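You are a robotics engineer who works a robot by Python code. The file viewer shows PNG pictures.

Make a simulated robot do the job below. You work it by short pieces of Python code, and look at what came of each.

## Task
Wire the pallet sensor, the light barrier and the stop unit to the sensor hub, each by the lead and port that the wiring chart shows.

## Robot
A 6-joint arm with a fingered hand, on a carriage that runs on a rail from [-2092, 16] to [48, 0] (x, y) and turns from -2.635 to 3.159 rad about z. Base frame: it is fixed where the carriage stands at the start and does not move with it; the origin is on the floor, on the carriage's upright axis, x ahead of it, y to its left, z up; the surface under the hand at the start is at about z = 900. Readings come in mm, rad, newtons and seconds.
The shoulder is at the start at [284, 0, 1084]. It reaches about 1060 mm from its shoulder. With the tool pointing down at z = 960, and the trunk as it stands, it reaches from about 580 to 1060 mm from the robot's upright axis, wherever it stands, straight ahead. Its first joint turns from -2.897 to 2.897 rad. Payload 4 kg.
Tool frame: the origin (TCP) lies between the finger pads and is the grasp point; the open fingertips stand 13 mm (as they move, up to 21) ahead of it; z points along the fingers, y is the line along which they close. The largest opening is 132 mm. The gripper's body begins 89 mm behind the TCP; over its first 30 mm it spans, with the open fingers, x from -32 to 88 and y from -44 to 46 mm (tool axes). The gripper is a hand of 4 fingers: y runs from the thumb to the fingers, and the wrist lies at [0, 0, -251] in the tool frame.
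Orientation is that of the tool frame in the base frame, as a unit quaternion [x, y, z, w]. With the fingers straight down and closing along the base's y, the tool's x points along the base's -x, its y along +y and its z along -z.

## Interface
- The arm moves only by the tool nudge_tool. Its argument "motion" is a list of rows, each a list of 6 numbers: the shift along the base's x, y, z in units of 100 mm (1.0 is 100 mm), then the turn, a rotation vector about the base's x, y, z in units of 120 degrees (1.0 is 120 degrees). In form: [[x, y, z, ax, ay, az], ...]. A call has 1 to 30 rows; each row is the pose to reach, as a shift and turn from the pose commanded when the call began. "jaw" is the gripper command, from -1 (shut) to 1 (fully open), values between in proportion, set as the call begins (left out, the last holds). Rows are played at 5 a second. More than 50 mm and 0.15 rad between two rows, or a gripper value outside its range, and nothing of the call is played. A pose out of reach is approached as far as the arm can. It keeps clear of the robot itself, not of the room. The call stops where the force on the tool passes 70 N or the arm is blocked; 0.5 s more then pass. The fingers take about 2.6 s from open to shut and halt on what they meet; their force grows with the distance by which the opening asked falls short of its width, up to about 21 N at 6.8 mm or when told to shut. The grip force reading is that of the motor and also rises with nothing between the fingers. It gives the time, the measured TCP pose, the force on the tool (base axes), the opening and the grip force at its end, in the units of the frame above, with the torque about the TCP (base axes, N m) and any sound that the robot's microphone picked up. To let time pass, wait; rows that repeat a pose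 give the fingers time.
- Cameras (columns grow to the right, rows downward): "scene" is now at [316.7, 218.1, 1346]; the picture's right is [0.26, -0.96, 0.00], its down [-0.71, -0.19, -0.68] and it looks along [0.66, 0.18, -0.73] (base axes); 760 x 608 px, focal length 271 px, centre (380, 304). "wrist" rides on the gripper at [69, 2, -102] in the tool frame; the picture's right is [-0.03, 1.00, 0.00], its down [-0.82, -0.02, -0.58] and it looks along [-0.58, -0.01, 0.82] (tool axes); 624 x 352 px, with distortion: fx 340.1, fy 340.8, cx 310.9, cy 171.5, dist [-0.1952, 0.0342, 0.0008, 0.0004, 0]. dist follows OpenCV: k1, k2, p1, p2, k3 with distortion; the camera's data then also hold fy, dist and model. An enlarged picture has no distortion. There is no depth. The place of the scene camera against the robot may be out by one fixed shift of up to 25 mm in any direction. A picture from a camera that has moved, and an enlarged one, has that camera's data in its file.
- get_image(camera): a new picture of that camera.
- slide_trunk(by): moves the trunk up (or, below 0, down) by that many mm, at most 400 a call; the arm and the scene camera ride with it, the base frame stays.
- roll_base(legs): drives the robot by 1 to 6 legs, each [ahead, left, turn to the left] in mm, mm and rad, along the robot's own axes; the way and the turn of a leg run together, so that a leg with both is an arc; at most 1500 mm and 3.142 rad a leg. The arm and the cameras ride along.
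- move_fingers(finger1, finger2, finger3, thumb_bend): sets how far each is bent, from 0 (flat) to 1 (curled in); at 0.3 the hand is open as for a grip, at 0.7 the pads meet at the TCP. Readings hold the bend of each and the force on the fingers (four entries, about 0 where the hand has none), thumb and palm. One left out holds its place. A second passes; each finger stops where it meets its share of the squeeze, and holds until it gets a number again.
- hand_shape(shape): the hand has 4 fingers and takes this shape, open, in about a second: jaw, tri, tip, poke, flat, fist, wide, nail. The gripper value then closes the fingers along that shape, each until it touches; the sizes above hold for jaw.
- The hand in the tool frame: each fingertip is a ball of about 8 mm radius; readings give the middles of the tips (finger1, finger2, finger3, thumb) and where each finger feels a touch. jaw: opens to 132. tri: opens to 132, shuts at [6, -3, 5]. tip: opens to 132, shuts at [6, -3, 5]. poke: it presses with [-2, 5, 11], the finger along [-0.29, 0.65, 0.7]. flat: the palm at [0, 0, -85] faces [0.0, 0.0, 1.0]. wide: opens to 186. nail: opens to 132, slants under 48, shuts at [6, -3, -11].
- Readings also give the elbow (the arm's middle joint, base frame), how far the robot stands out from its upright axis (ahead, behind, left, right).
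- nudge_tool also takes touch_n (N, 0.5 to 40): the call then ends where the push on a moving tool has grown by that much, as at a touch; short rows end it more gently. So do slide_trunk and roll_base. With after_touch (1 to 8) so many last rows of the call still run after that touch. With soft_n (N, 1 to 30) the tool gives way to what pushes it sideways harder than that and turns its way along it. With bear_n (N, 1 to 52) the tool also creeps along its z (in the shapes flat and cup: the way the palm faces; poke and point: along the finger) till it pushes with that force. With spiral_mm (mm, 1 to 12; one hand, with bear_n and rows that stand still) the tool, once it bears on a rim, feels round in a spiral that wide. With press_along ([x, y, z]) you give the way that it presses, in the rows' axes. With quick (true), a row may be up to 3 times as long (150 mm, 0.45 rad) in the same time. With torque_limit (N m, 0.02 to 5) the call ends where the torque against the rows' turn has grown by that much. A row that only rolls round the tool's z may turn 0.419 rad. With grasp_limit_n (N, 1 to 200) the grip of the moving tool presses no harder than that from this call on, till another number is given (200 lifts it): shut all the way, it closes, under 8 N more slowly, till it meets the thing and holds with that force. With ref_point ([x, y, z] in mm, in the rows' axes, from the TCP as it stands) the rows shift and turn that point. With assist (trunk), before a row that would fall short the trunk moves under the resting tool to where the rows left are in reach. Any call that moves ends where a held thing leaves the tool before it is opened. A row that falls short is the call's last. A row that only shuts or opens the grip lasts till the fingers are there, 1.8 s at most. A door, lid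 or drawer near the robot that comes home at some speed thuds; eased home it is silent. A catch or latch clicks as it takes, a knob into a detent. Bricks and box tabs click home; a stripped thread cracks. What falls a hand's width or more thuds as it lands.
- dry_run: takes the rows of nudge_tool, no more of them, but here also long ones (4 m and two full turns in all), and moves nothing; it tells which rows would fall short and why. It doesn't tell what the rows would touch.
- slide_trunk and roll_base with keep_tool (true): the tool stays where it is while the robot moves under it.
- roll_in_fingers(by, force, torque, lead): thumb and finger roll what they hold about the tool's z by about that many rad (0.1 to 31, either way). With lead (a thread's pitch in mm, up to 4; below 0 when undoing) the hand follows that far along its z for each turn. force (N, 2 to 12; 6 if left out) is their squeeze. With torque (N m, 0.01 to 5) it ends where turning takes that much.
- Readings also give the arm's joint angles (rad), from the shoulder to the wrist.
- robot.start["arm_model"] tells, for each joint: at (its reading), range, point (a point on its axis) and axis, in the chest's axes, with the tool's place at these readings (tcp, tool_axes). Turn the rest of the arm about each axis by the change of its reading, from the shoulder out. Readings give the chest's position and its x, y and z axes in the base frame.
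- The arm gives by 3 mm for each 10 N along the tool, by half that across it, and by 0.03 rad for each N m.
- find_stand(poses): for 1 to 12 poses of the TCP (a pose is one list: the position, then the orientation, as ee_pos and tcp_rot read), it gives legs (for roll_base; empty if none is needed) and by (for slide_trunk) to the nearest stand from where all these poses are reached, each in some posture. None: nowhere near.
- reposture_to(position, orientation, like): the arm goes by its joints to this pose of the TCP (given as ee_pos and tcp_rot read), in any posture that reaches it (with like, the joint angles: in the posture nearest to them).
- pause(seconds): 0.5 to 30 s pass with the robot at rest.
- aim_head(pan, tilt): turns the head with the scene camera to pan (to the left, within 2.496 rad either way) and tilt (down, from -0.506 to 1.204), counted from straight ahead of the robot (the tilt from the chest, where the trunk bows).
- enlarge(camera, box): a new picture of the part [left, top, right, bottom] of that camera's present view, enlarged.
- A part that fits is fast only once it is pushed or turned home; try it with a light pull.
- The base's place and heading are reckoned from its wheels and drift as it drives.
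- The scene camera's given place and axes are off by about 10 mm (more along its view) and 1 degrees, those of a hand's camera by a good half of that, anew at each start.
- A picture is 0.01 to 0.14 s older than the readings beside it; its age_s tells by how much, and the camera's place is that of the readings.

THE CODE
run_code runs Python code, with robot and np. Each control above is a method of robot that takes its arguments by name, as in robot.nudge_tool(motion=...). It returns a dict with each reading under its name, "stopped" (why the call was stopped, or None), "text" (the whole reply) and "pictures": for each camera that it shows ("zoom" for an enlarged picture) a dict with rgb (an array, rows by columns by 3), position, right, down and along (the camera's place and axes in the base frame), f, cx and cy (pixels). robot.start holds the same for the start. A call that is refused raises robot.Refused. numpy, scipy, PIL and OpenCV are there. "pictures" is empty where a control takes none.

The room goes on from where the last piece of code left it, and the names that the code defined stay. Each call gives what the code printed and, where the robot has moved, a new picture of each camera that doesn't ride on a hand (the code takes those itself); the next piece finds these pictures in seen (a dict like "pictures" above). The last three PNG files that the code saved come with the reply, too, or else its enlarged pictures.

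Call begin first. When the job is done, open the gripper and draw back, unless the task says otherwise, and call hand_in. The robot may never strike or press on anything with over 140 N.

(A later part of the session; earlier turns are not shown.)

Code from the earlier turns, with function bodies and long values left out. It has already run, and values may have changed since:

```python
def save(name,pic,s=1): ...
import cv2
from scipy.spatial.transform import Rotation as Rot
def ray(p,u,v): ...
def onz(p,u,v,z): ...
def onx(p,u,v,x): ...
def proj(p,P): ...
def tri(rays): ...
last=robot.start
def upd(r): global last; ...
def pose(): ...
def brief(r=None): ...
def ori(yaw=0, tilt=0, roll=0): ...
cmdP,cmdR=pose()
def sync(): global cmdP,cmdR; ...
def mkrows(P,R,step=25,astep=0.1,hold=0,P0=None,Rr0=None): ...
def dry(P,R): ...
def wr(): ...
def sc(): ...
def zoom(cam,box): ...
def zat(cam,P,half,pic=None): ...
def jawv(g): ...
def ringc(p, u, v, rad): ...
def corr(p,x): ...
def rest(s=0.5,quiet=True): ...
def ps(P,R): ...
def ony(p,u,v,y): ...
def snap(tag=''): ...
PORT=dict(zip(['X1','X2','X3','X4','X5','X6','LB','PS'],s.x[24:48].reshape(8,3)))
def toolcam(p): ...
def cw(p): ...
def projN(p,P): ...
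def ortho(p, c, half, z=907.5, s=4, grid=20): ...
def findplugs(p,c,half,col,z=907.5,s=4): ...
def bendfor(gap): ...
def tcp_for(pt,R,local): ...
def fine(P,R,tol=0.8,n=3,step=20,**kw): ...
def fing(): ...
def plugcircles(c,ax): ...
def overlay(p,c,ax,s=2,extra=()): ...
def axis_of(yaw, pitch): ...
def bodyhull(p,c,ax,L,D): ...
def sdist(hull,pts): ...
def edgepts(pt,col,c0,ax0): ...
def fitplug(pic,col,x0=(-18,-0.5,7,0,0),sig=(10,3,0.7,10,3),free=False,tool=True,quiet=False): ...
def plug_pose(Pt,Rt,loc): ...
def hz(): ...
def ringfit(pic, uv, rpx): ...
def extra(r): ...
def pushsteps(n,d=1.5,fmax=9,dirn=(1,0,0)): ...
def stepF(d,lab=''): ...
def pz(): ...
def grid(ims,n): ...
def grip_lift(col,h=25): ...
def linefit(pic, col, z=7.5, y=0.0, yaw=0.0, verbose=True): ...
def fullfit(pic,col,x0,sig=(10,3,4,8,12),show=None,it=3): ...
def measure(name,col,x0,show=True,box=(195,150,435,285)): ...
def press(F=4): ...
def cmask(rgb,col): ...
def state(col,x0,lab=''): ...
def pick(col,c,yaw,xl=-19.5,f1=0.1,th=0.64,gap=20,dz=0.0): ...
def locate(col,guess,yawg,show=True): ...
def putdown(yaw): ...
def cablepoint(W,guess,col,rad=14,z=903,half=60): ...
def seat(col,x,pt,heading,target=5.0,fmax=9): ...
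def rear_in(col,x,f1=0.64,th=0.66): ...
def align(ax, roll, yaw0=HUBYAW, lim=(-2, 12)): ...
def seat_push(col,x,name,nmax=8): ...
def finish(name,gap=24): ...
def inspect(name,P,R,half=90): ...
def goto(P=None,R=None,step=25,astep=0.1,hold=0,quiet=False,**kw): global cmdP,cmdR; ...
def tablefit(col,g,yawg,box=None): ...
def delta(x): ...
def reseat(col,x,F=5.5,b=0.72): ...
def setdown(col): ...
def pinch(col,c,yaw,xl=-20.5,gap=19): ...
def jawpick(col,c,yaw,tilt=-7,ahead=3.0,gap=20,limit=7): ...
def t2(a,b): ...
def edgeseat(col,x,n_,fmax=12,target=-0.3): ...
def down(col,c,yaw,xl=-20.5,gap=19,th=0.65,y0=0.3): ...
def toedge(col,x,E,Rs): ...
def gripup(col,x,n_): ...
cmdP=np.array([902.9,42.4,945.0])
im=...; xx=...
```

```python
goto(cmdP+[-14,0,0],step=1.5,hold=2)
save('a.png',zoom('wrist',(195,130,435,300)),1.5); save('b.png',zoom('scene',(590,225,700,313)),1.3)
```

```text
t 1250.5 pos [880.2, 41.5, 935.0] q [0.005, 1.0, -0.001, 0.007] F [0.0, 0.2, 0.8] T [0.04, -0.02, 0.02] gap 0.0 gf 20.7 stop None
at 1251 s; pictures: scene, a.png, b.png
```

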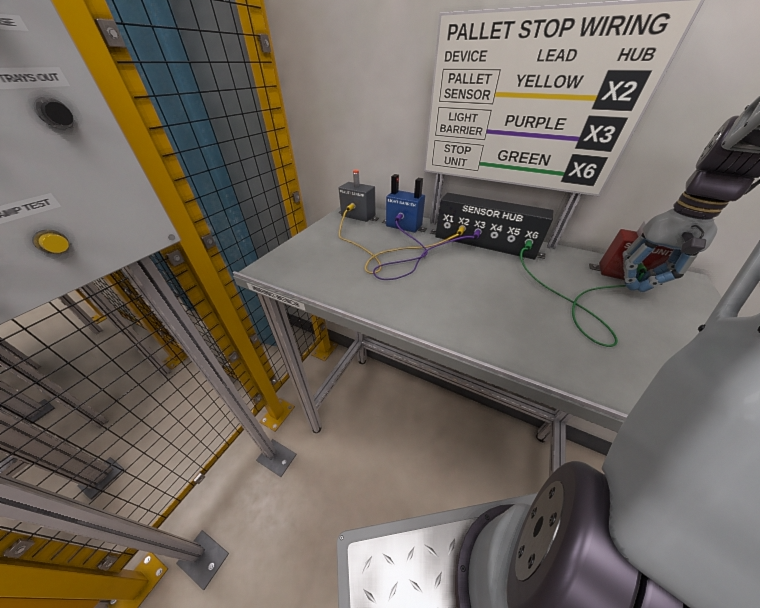

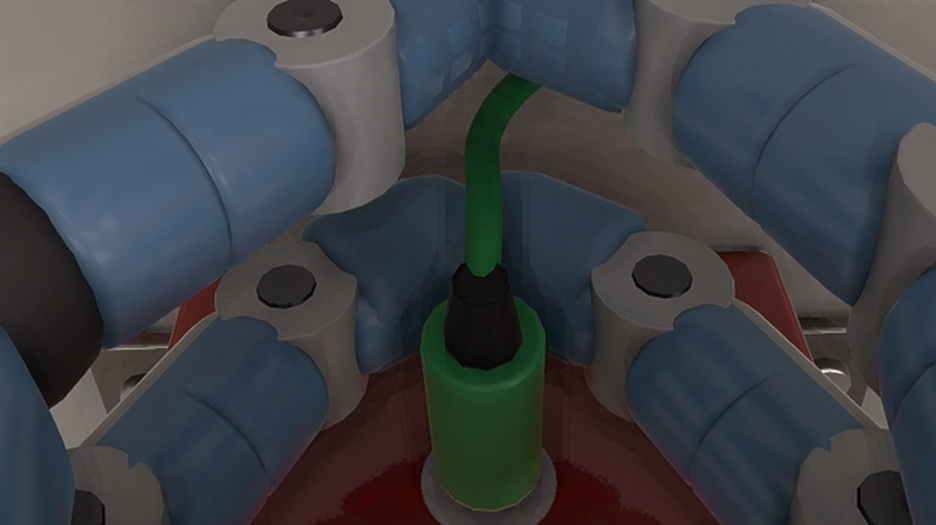

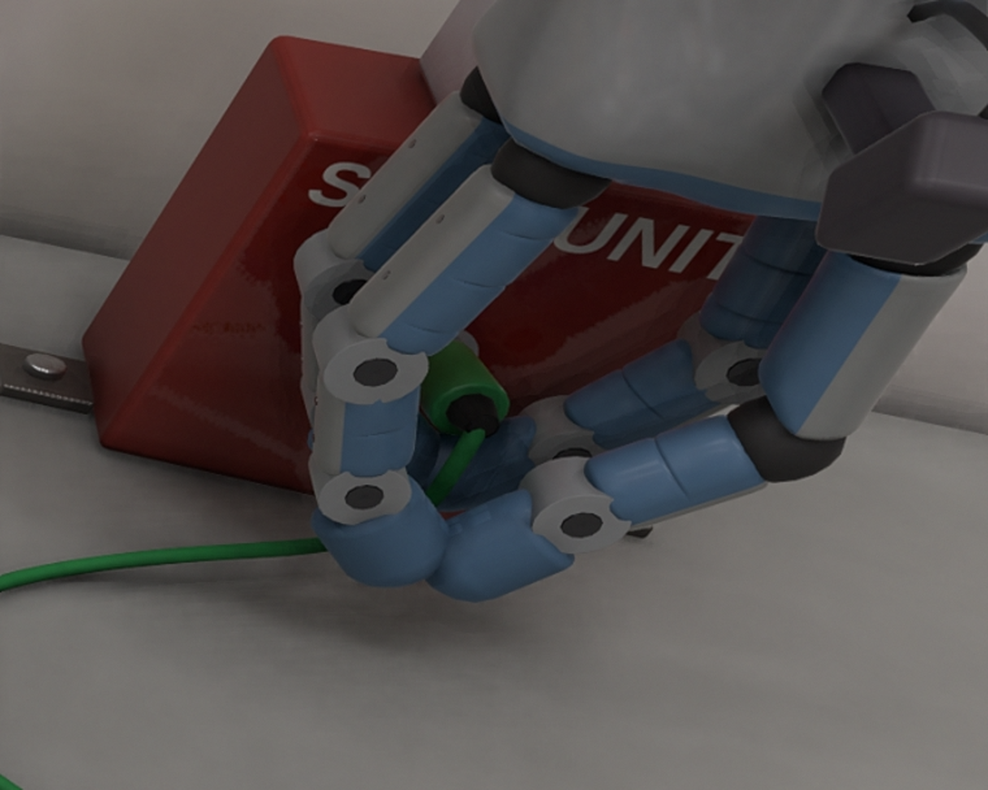

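```python
goto(jaw=jawv(26),hold=6); rest(0.5)
P,R=pose(); g=R.inv().apply(PORT['SU']+[3-23,0.5,2.5]-P)
H=zoom('wrist',(195,185,435,320)); xx,ax,tip,im=fullfit(H,'g',(*g,0,7)); print('  tip-port',P+R.apply(tip)-PORT['SU'],'axis',R.apply(ax),'centre',P+R.apply(xx[:3]))
save('a.png',im); save('b.png',wr(),2)
```

```text
t 1252.7 pos [880.2, 41.6, 934.9] q [0.005, 1.0, 0.0, 0.007] F [0.0, 0.6, -0.5] T [0.01, -0.01, 0.01] gap 26.6 gf 0.1 stop None
full [-26.54   1.23 -13.89   0.98   8.67] n 60 med 0.21 tip [-49.43   1.62 -10.41]
  tip-port [2.19 0.43 1.  ] axis [ 0.99  0.01 -0.14] centre [906.56  42.56 949.16]
at 1253 s; pictures: scene, a.png, b.png
```

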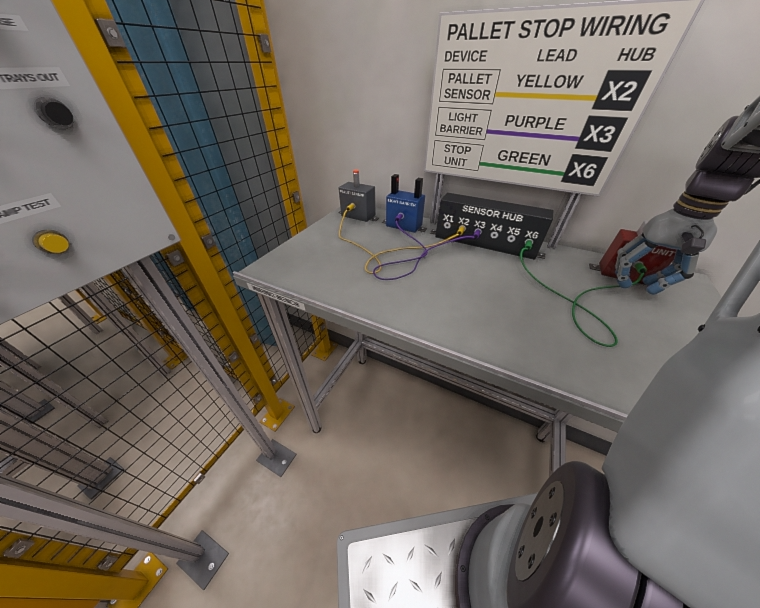

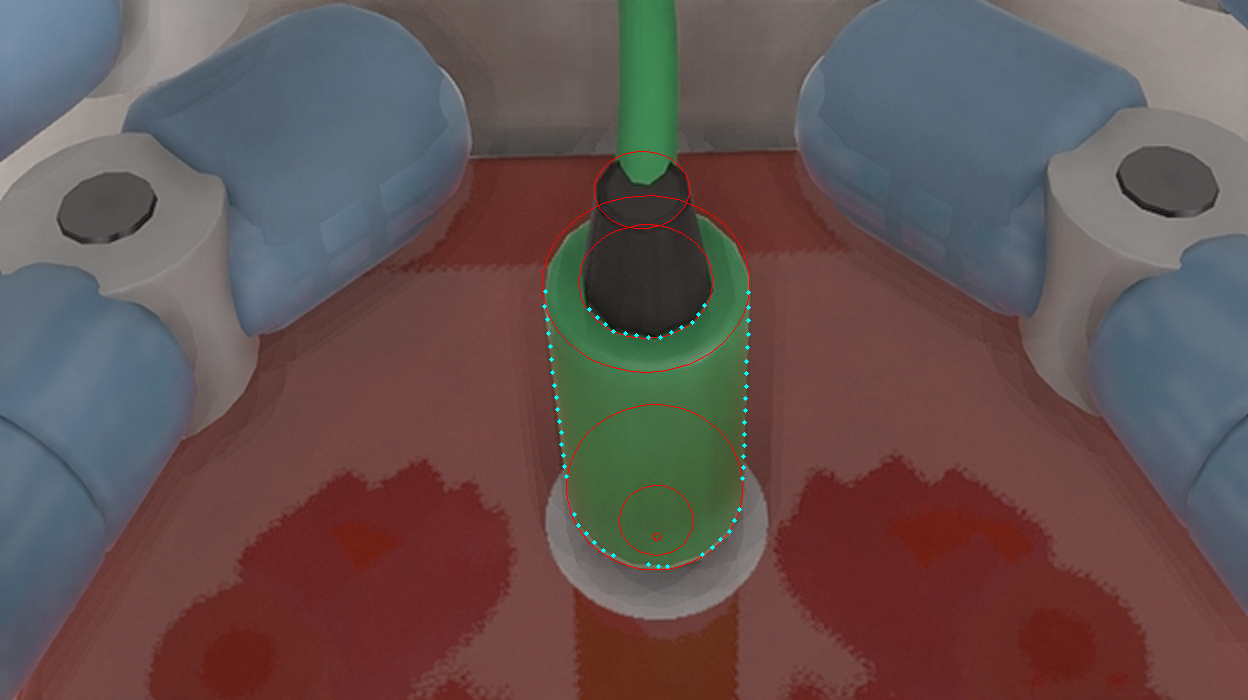

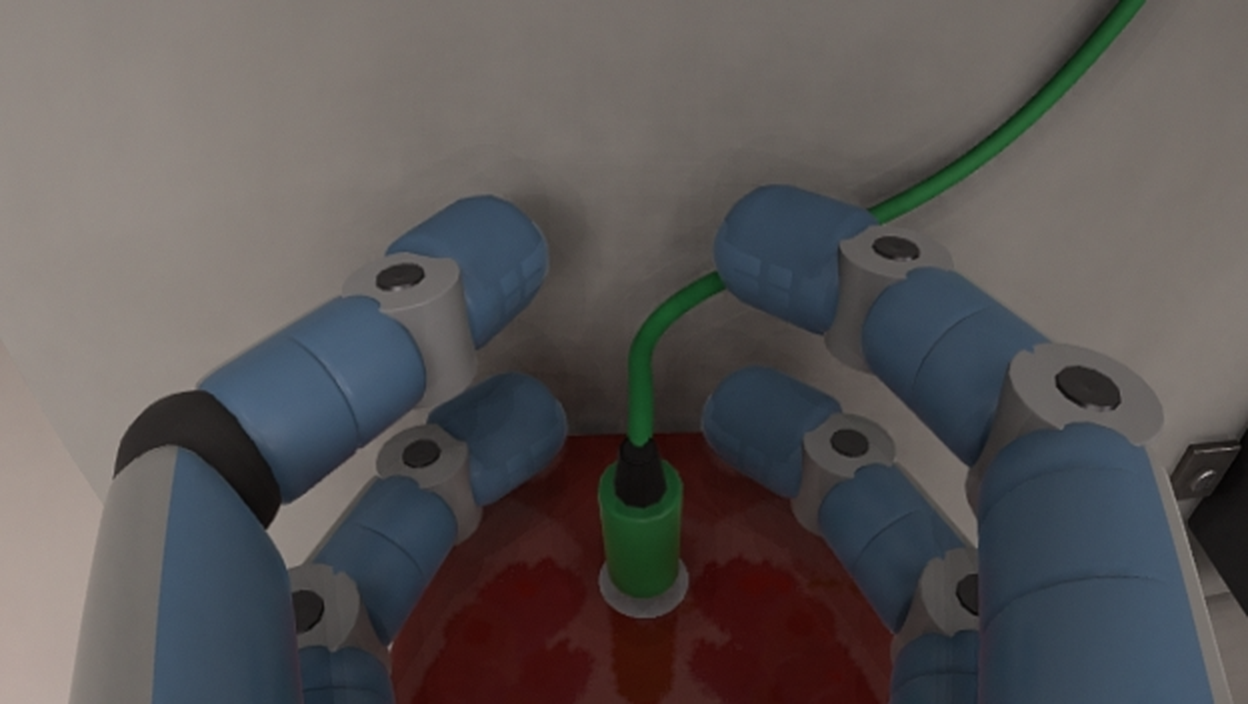

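```python
sync(); cw_=P+R.apply(xx[:3]); Rg=ori(0.3); locg=np.array([-21,0.4,4.8])
Pt=tcp_for(cw_,Rg,locg); print(Pt)
goto([cmdP[0],Pt[1],Pt[2]],Rg,step=4,quiet=True); goto(Pt,Rg,step=3,hold=2,quiet=True)
x=np.array([*locg,0,8.3])
for i in range(4):
    rest(0.5); x,ax,tip,im=state('g',x,'around'); e=x[:3]-locg
    if abs(e[0])<1.0 and abs(e[1])<0.5 and abs(e[2])<0.6: break
    goto(cmdP+cmdR.apply(e)*0.8,hold=2,quiet=True)
P,R=pose(); print('  tip-port',P+R.apply(tip)-PORT['SU'],'axis',R.apply(ax)); save('a.png',im)
```

```text
[885.56  42.05 953.96]
around t 1255.9 ff [0.0, 0.1, 0.1, 0.1] tips [[-17.7, 20.6, 4.5], [-18.0, -20.0, 5.4]] touch None full [-20.32   0.37   4.51   0.01   8.52] n 60 med 0.22 tip [-43.21   0.37   7.94]
  tip-port [3.15 0.87 0.71] axis [ 0.99  0.01 -0.14]
at 1256 s; pictures: scene, a.png
```

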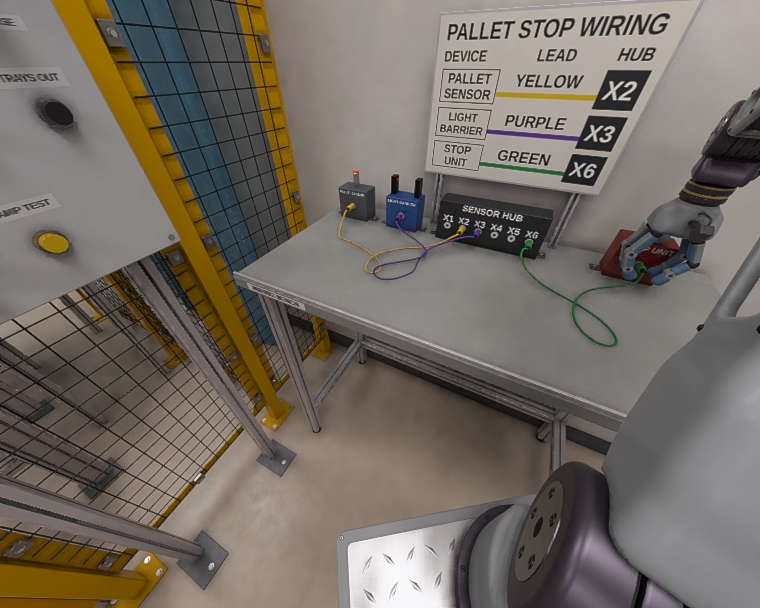

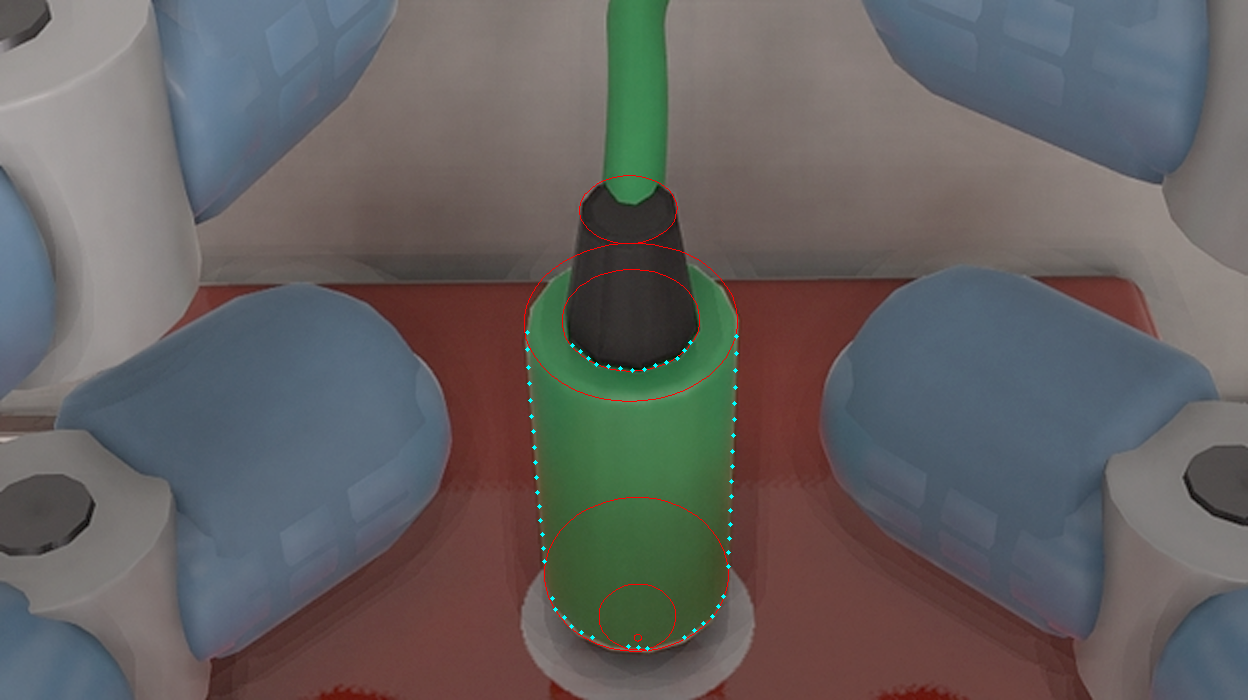

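```python
goto(cmdP+[-0.6,0,0.7],hold=2,quiet=True)
goto(jaw=-1,hold=8,grasp_limit_n=6); x,ax,tip,im=state('g',x,'light'); d=delta(x)
if tip is not None and 3<x[2]<7:
    goto(jaw=-1,hold=3,grasp_limit_n=200); x,ax,tip,im=state('g',x,'full'); d=delta(x)
P,R=pose(); print('  tip-port',P+R.apply(tip)-PORT['SU'],'axis',R.apply(ax)); save('a.png',im)
```

```text
t 1259.8 pos [886.4, 43.3, 954.2] q [-0.005, 1.0, -0.003, 0.003] F [-0.1, -0.1, -1.2] T [0.01, 0.03, 0.01] gap 3.3 gf 6.2 stop None
light t 1259.8 ff [0.0, 5.4, 5.1, 0.0] tips [[-17.5, 12.0, 5.1], [-17.4, -13.3, 5.2]] touch [None, [-18.1, 7.1, 5.3], [-17.3, -6.5, 5.0], None] full [-21.49   0.42   5.98   0.91   7.65] n 34 med 0.23 tip [-44.43   0.79   9.06]
   delta 0.3 ahead 4.1
t 1260.7 pos [886.4, 43.4, 954.0] q [-0.005, 1.0, -0.002, 0.002] F [0.9, 0.5, -1.2] T [0.02, 0.02, 0.01] gap 2.7 gf 21.4 stop None
full t 1260.7 ff [0.0, 18.8, 18.4, 0.1] tips [[-17.8, 11.0, 5.0], [-18.7, -11.5, 5.2]] touch [None, [-18.3, 7.1, 4.7], [-18.2, -6.2, 4.2], None] full [-20.73   0.31   4.81   1.01   8.61] n 28 med 0.32 tip [-43.62   0.71   8.27]
   delta -0.7 ahead 2.4
  tip-port [2.74 2.21 0.9 ] axis [ 0.99  0.03 -0.15]
at 1261 s; pictures: scene, a.png
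```

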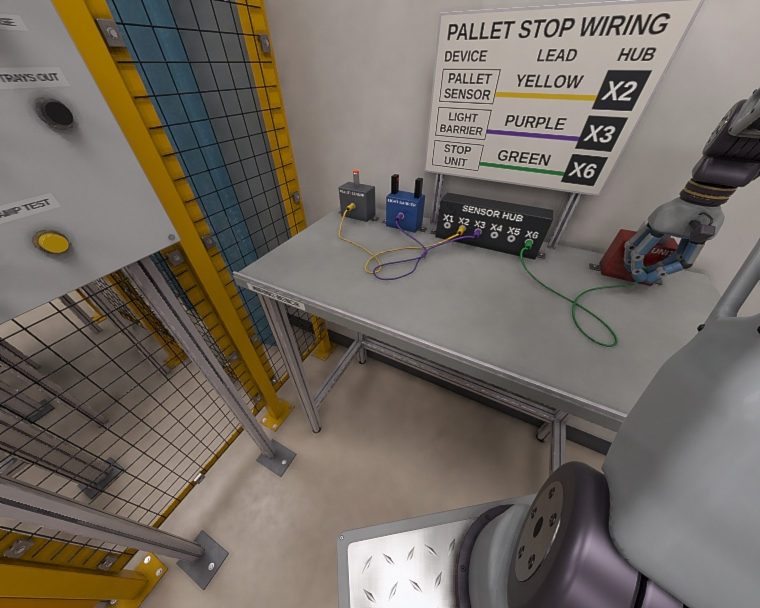

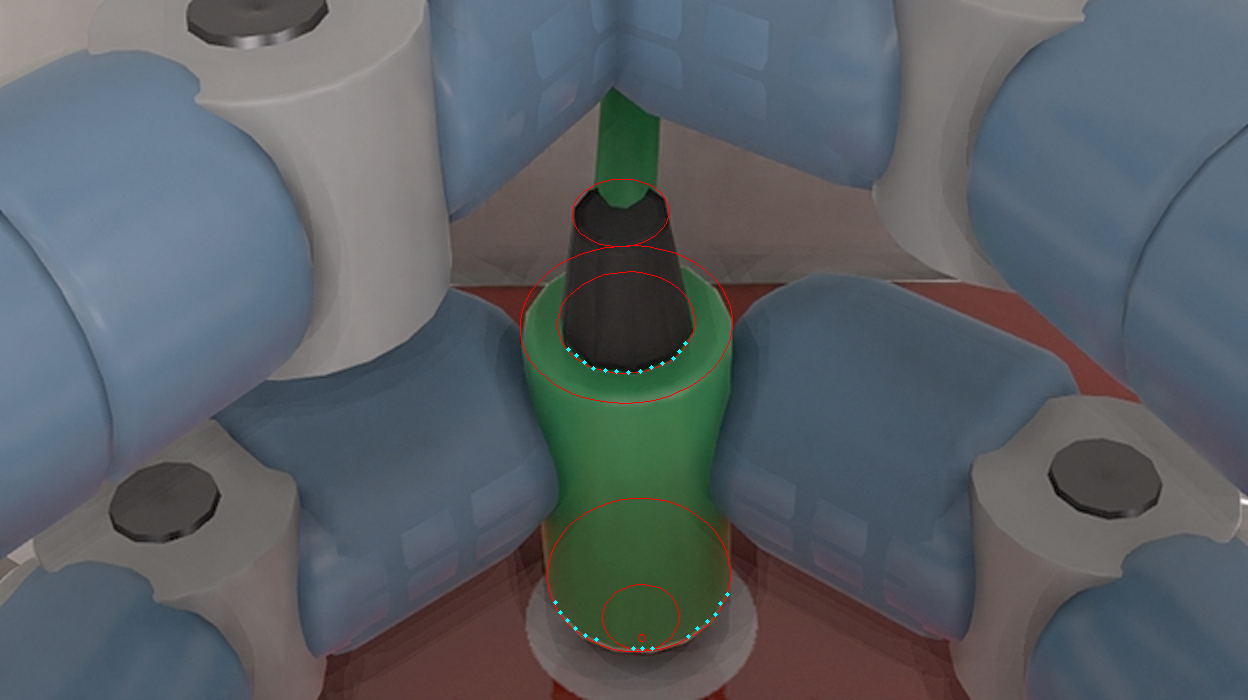

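```python
want=np.array([np.cos(np.radians(-0.5)),np.sin(np.radians(-0.5)),0])
def level(col,x,ax,tip,name):
    P,R=pose(); a=R.apply(ax); v=np.cross(a,want); dR=Rot.from_rotvec(v/np.linalg.norm(v)*np.arcsin(np.linalg.norm(v)))
    pv=tip-1.5*ax
    Rn=dR*cmdR; goto(cmdP+cmdR.apply(pv)-Rn.apply(pv),Rn,step=1,astep=0.02,hold=3)
    x,ax,tip,im=state(col,x,'levelled'); delta(x); P,R=pose(); print('  tip-port',P+R.apply(tip)-PORT[name],'axis',R.apply(ax).round(3).tolist(),last.get('mean force'))
    return x,ax,tip,im
x,ax,tip,im=level('g',x,ax,tip,'SU'); save('a.png',im); save('b.png',zoom('scene',(590,215,700,303)),1.3)
```

```text
t 1263.0 pos [885.2, 44.7, 947.6] q [0.015, 0.997, 0.0, 0.072] F [-0.9, 0.6, -0.7] T [0.0, -0.02, 0.02] gap 2.7 gf 20.5 stop None
levelled t 1263.0 ff [0.0, 19.3, 19.0, 0.0] tips [[-17.8, 11.0, 5.0], [-18.7, -11.5, 5.2]] touch [None, [-17.2, 6.8, 5.7], [-17.9, -7.3, 3.8], None] full [-22.33   0.38   6.32   0.83   8.69] n 32 med 0.34 tip [-45.21   0.71   9.82]
   delta 0.6 ahead 4.2
  tip-port [ 4.05  1.74 -0.62] axis [1.0, -0.016, -0.007] [-0.5, -0.01, -0.2]
at 1263 s; pictures: scene, a.png, b.png
```

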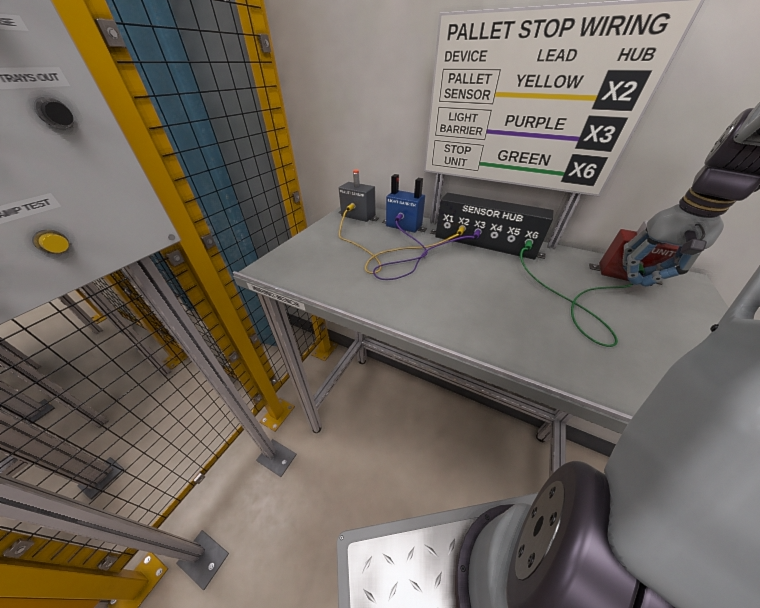

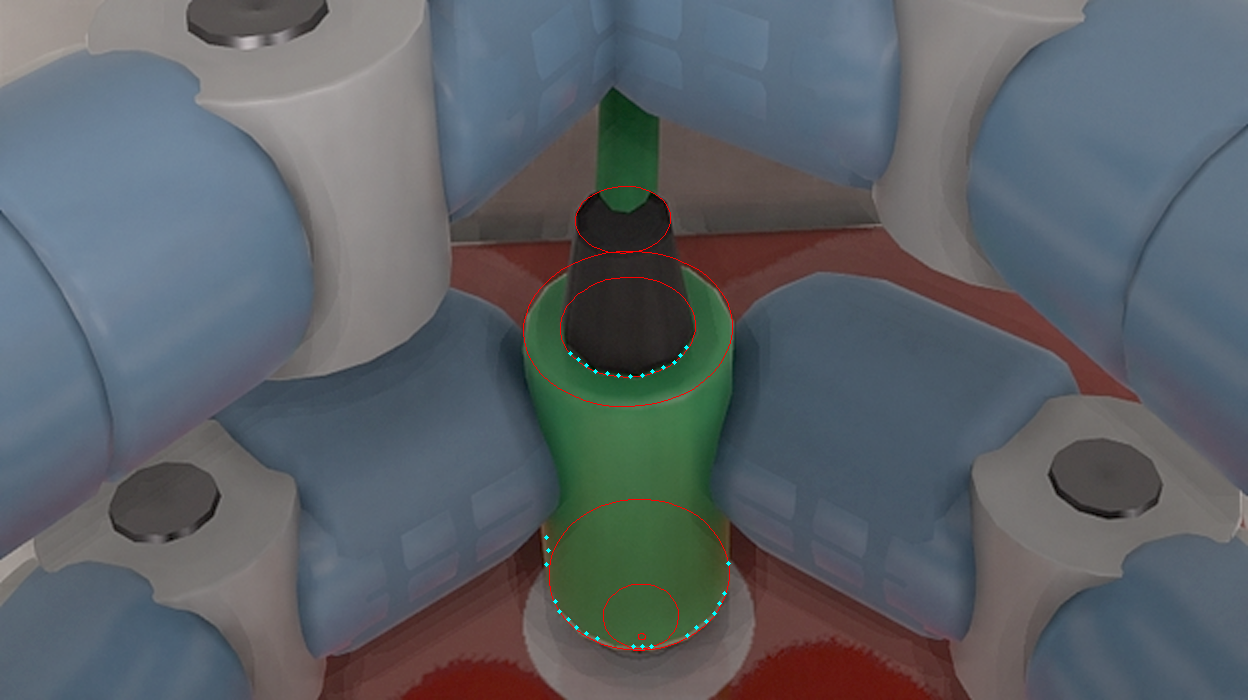

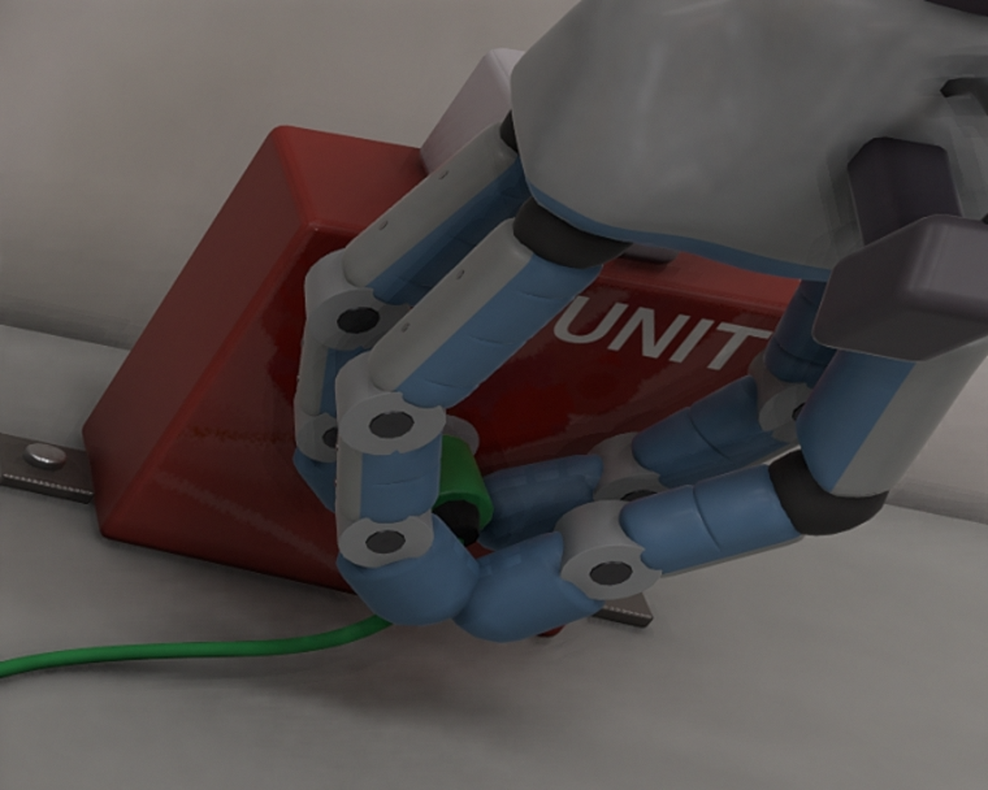

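```python
def push2(col,x,name,n=8,st=1.7):
    z0=x[2]; corr=np.zeros(3)
    for i in range(n):
        r=goto(cmdP+np.array([st,0,0])+corr,step=2.5,hold=2,quiet=True); F=np.array(r.get('mean force',r['ft_force'])); print('F',F,extra(r),end=' ')
        x,ax,tip,im=state(col,x)
        if 'snap' in r['text']: return True,x,im
        if tip is None: break
        P,R=pose(); a=R.apply(ax); print('   tip',P+R.apply(tip)-PORT[name],'axis',a.round(3).tolist())
        corr=np.array([0,np.clip((a[1]-want[1])*12,-0.5,0.5),np.clip(a[2]*14,-0.7,0.7)])
        if min(last['finger forces'][1:3])<12 or abs(a[2])>0.08 or abs(x[2]-z0)>3 or x[0]>-16.5 or r['stopped'] or F[0]<-17: break
    return False,x,im
ok,x,im=push2('g',np.array([-21.6,0.35,5.6,0.85,8.6]),'SU'); print(ok); save('a.png',im if im is not None else wr())
```

```text
F [-3.51  0.66 -0.41] []  t 1263.7 ff [0.1, 19.4, 19.1, 0.0] tips [[-17.8, 11.0, 5.0], [-18.7, -11.5, 5.2]] touch [None, [-18.3, 6.9, 5.2], [-18.1, -6.9, 4.2], None] full [-21.52   0.35   5.7    0.89   8.44] n 31 med 0.32 tip [-44.42   0.71   9.09]
   tip [ 3.46  1.66 -0.31] axis [1.0, -0.015, -0.005]
F [-5.87  0.52  0.41] []  t 1264.4 ff [0.0, 19.4, 19.0, 0.0] tips [[-17.8, 11.0, 5.0], [-18.7, -11.5, 5.2]] touch [None, [-17.8, 7.1, 4.8], [-17.7, -7.1, 4.1], None] full [-21.86   0.36   6.13   0.81   7.7 ] n 31 med 0.27 tip [-44.8    0.68   9.23]
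   tip [ 5.05  2.3  -1.08] axis [1.0, -0.014, 0.006]
F [-8.94  0.43  0.44] []  t 1265.1 ff [0.1, 19.9, 19.1, 0.0] tips [[-17.8, 11.0, 5.0], [-18.3, -11.7, 4.3]] touch [None, [-18.5, 7.1, 4.5], [-17.5, -6.6, 3.6], None] full [-22.27   0.41   6.61   1.     6.79] n 31 med 0.33 tip [-45.26   0.82   9.35]
   tip [ 7.92  1.92 -1.53] axis [1.0, -0.011, 0.022]
F [-10.52   1.4   -0.34] []  t 1265.8 ff [0.0, 20.2, 19.1, 0.1] tips [[-18.4, 12.0, 4.8], [-18.3, -11.7, 4.3]] touch [None, [-18.8, 6.7, 5.5], [-17.6, -6.7, 3.8], None] full [-21.95   0.47   6.47   1.43   7.14] n 30 med 0.33 tip [-44.91   1.05   9.34]
   tip [ 6.68  0.76 -0.67] axis [1.0, -0.003, 0.013]
F [-9.51  0.79 -0.18] ['heard: snap']  t 1266.5 ff [0.0, 19.6, 19.5, 0.0] tips [[-18.4, 11.3, 4.7], [-18.3, -11.7, 4.3]] touch [None, [-17.8, 6.5, 4.8], [-17.8, -6.7, 3.7], None] full [-23.79   0.44   8.21   0.91   7.67] n 31 med 0.44 tip [-46.73   0.81  11.31]
True
at 1267 s; pictures: scene, a.png
```

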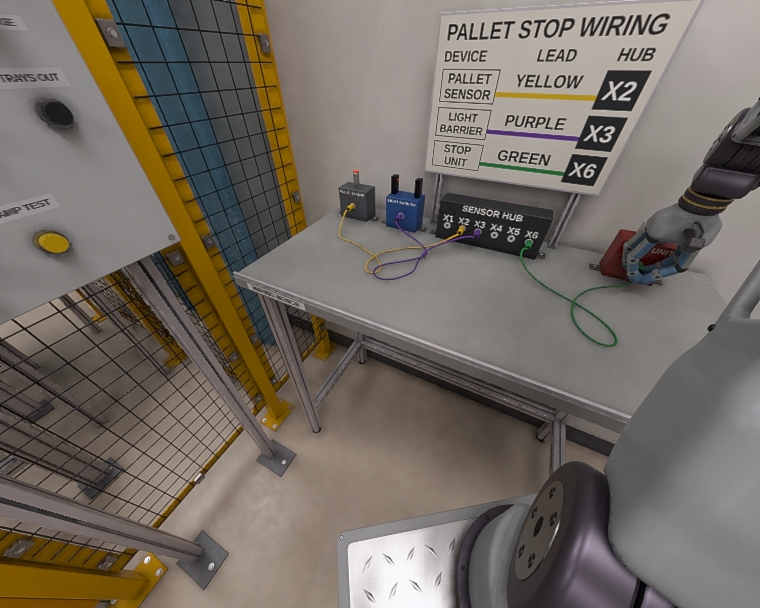

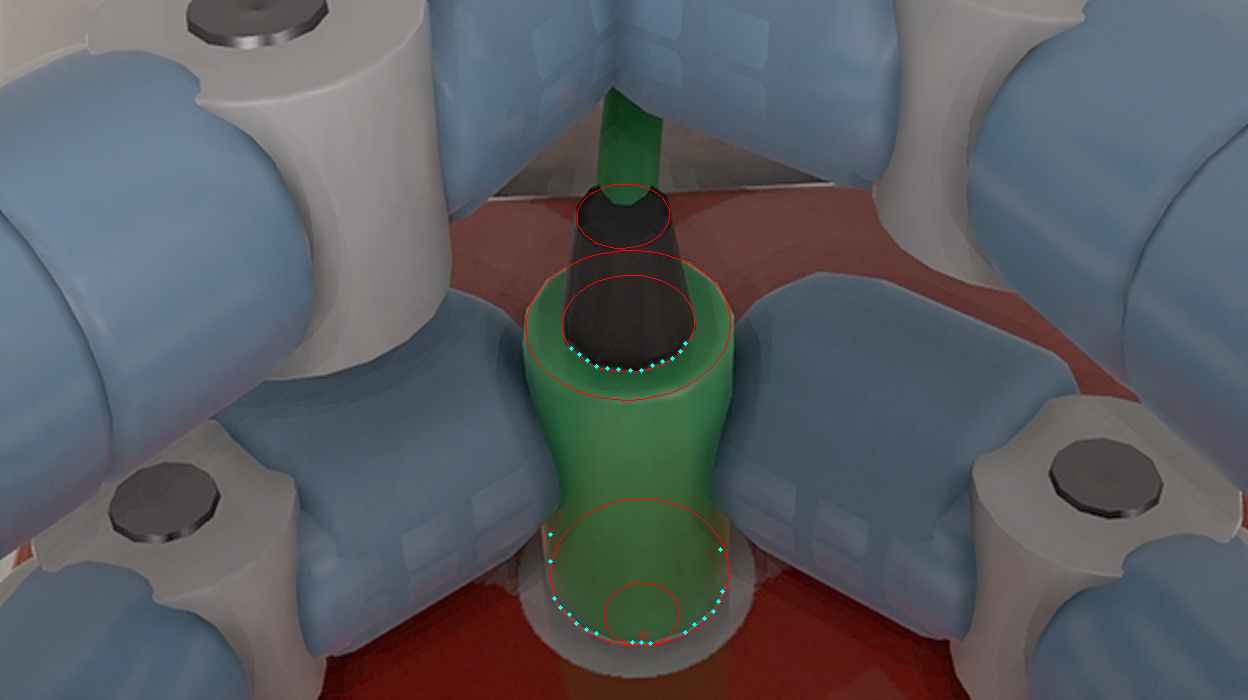

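```python
a=finish('SU',gap=26); save('a.png',a); brief(); save('b.png',wr(),2)
```

```text
extra [1.2, 0, 0] cmd [893.93  43.48 948.93] pos [893.1, 44.1, 947.0] F [-8.86  0.86  0.05] T [-0.02, -0.01, -0.03] ff [19.9, 19.3] []
ease [np.float64(-3.5), np.float64(0.3), np.float64(0.0)] cmd [890.43  43.78 948.93] pos [892.6, 44.3, 947.5] F [-1.14  0.05 -1.95] T [-0.01, 0.05, -0.01] ff [19.1, 19.4] []
pull [-1.0, 0, 0] cmd [889.43  43.78 948.93] pos [892.8, 42.4, 946.2] F [ 2.12  0.97 -1.06] T [-0.01, 0.06, 0.03] ff [19.9, 18.8] []
pull [-1.0, 0, 0] cmd [888.43  43.78 948.93] pos [892.6, 42.6, 946.6] F [ 4.08 -0.22 -2.01] T [0.04, 0.01, -0.02] ff [19.0, 19.4] []
back [1.5, 0, 0] cmd [889.93  43.78 948.93] pos [892.8, 42.6, 946.7] F [ 1.9  -0.08 -2.22] T [0.01, 0.08, -0.02] ff [19.0, 19.3] []
held on pull: True
t 1276.1 pos [882.9, 43.1, 981.8] q [0.015, 0.997, -0.001, 0.071] F [0.2, -0.2, -0.2] T [0.04, -0.01, -0.01] gap 26.4 gf 0.0 stop None
at 1276 s; pictures: scene, a.png, b.png
```

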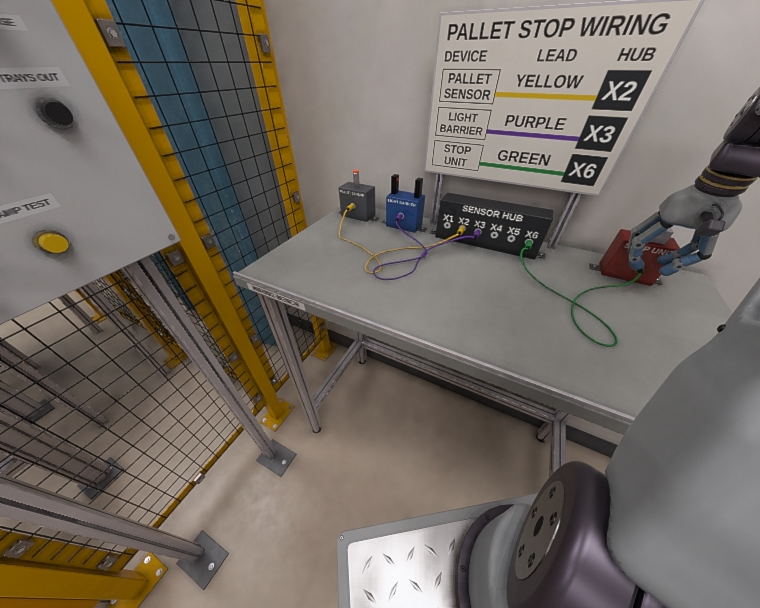

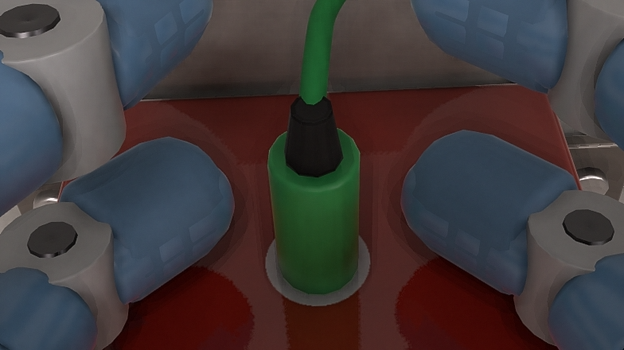

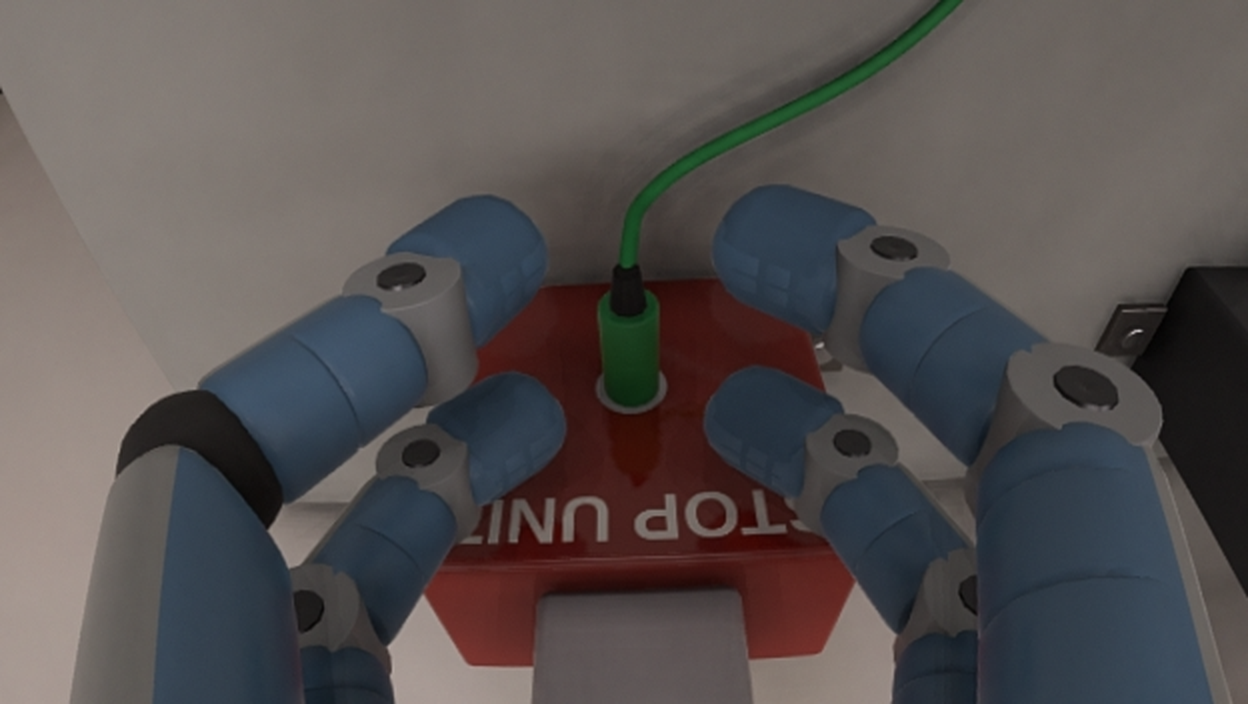

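```python
goto([860,43,1035],ori(0),step=12,astep=0.06,quiet=True)
ims=[]
for name in ['SU','X6','X3','X2','LB','PS']:
    p=PORT[name]; R_=ori(0) if name!='PS' else ori(0,0,15)
    goto([865 if name!='PS' else 850,p[1]-(0 if name!='PS' else 25),1035],R_,step=25,astep=0.08,hold=2,jaw=0.6,quiet=True); rest(0.8)
    I=zat('wrist',p-[15,0,0],60)['rgb'].copy(); cv2.putText(I,name,(10,30),0,1,(255,255,255),2); ims.append(I)
save('a.png',grid(ims,2))
```

```text
at 1293 s; pictures: scene, a.png
```

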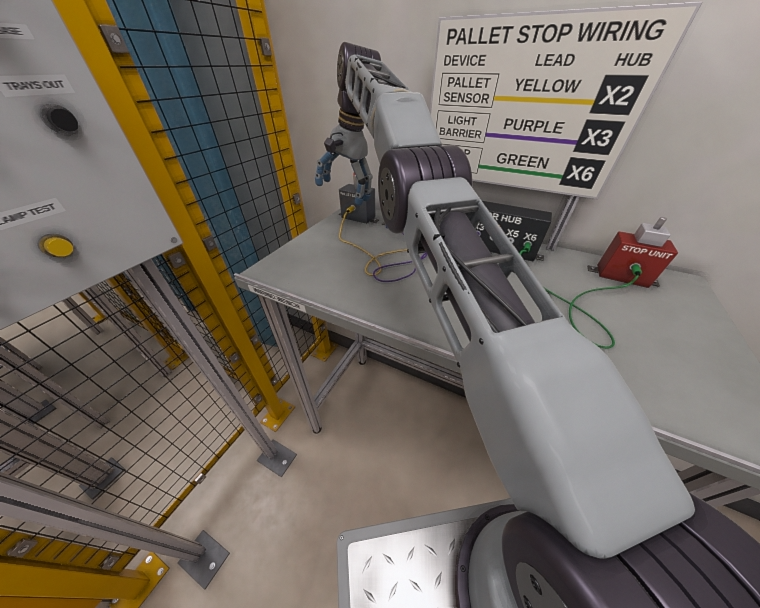

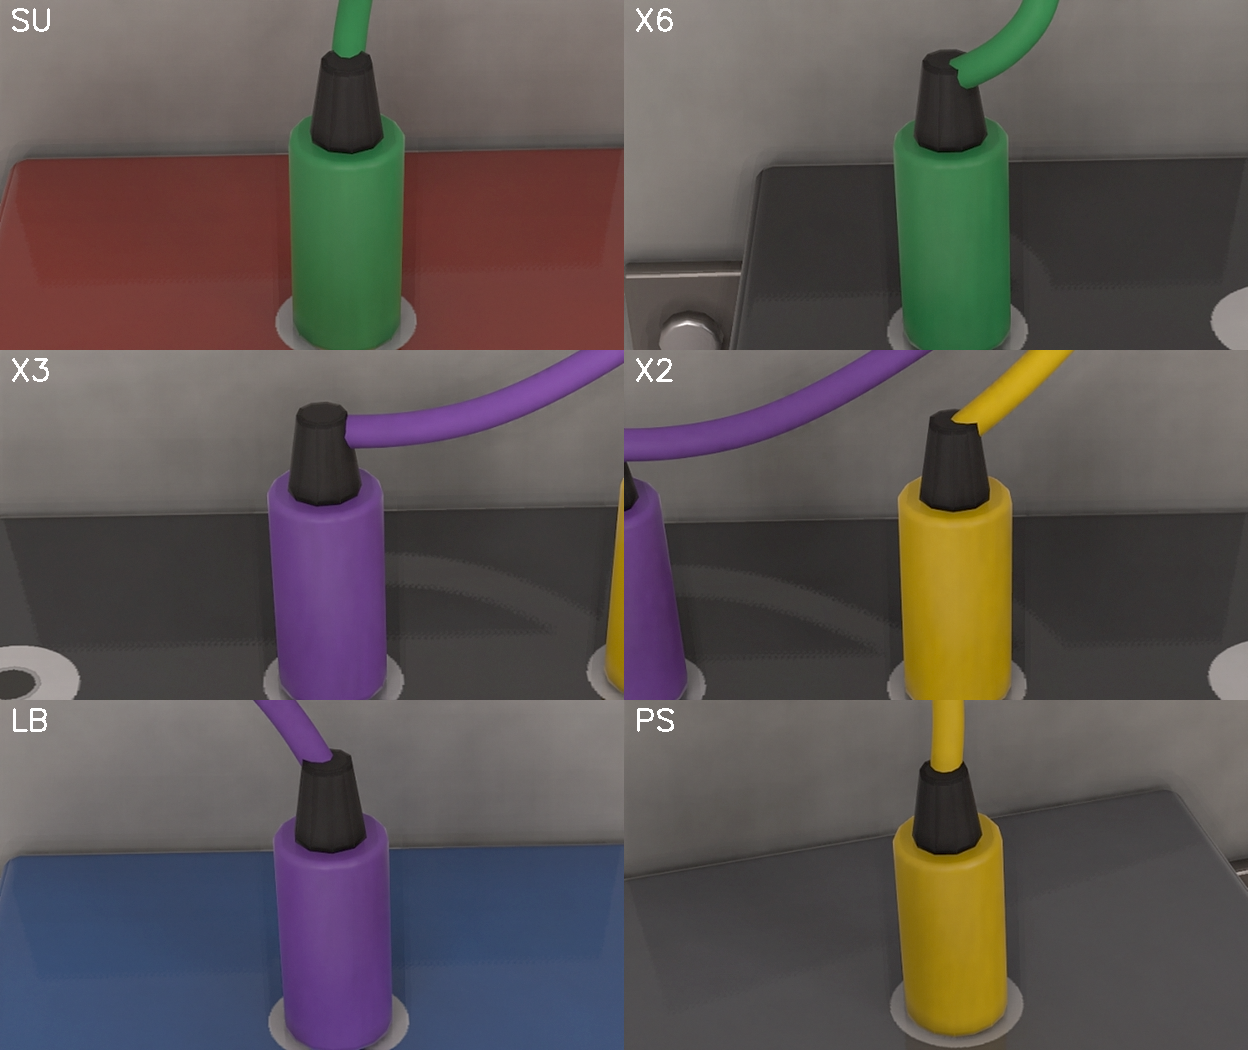

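```python
ims=[]
for name in ['PS','LB','X2','X3','X6','SU']:
    p=PORT[name]; R_=ori(0) if name!='PS' else ori(0,0,15)
    goto([865 if name!='PS' else 850,p[1]-(0 if name!='PS' else 25),1035],R_,step=25,astep=0.08,hold=2,quiet=True); rest(0.6)
    I=zat('wrist',p-[3,0,0],55)['rgb'].copy(); cv2.putText(I,name,(10,30),0,1,(255,255,255),2); ims.append(I)
save('a.png',grid(ims,2))
goto([700,-20,1120],ori(0),step=25,hold=3,jaw=1); rest(2.0)
save('b.png',zoom('scene',(320,60,700,364)),1.6)
```

```text
t 1308.7 pos [700.3, -19.0, 1117.9] q [-0.001, 1.0, 0.0, -0.002] F [0.6, 0.0, 0.1] T [0.01, -0.01, 0.01] gap 132.4 gf 0.1 stop None
at 1311 s; pictures: scene, a.png, b.png
```

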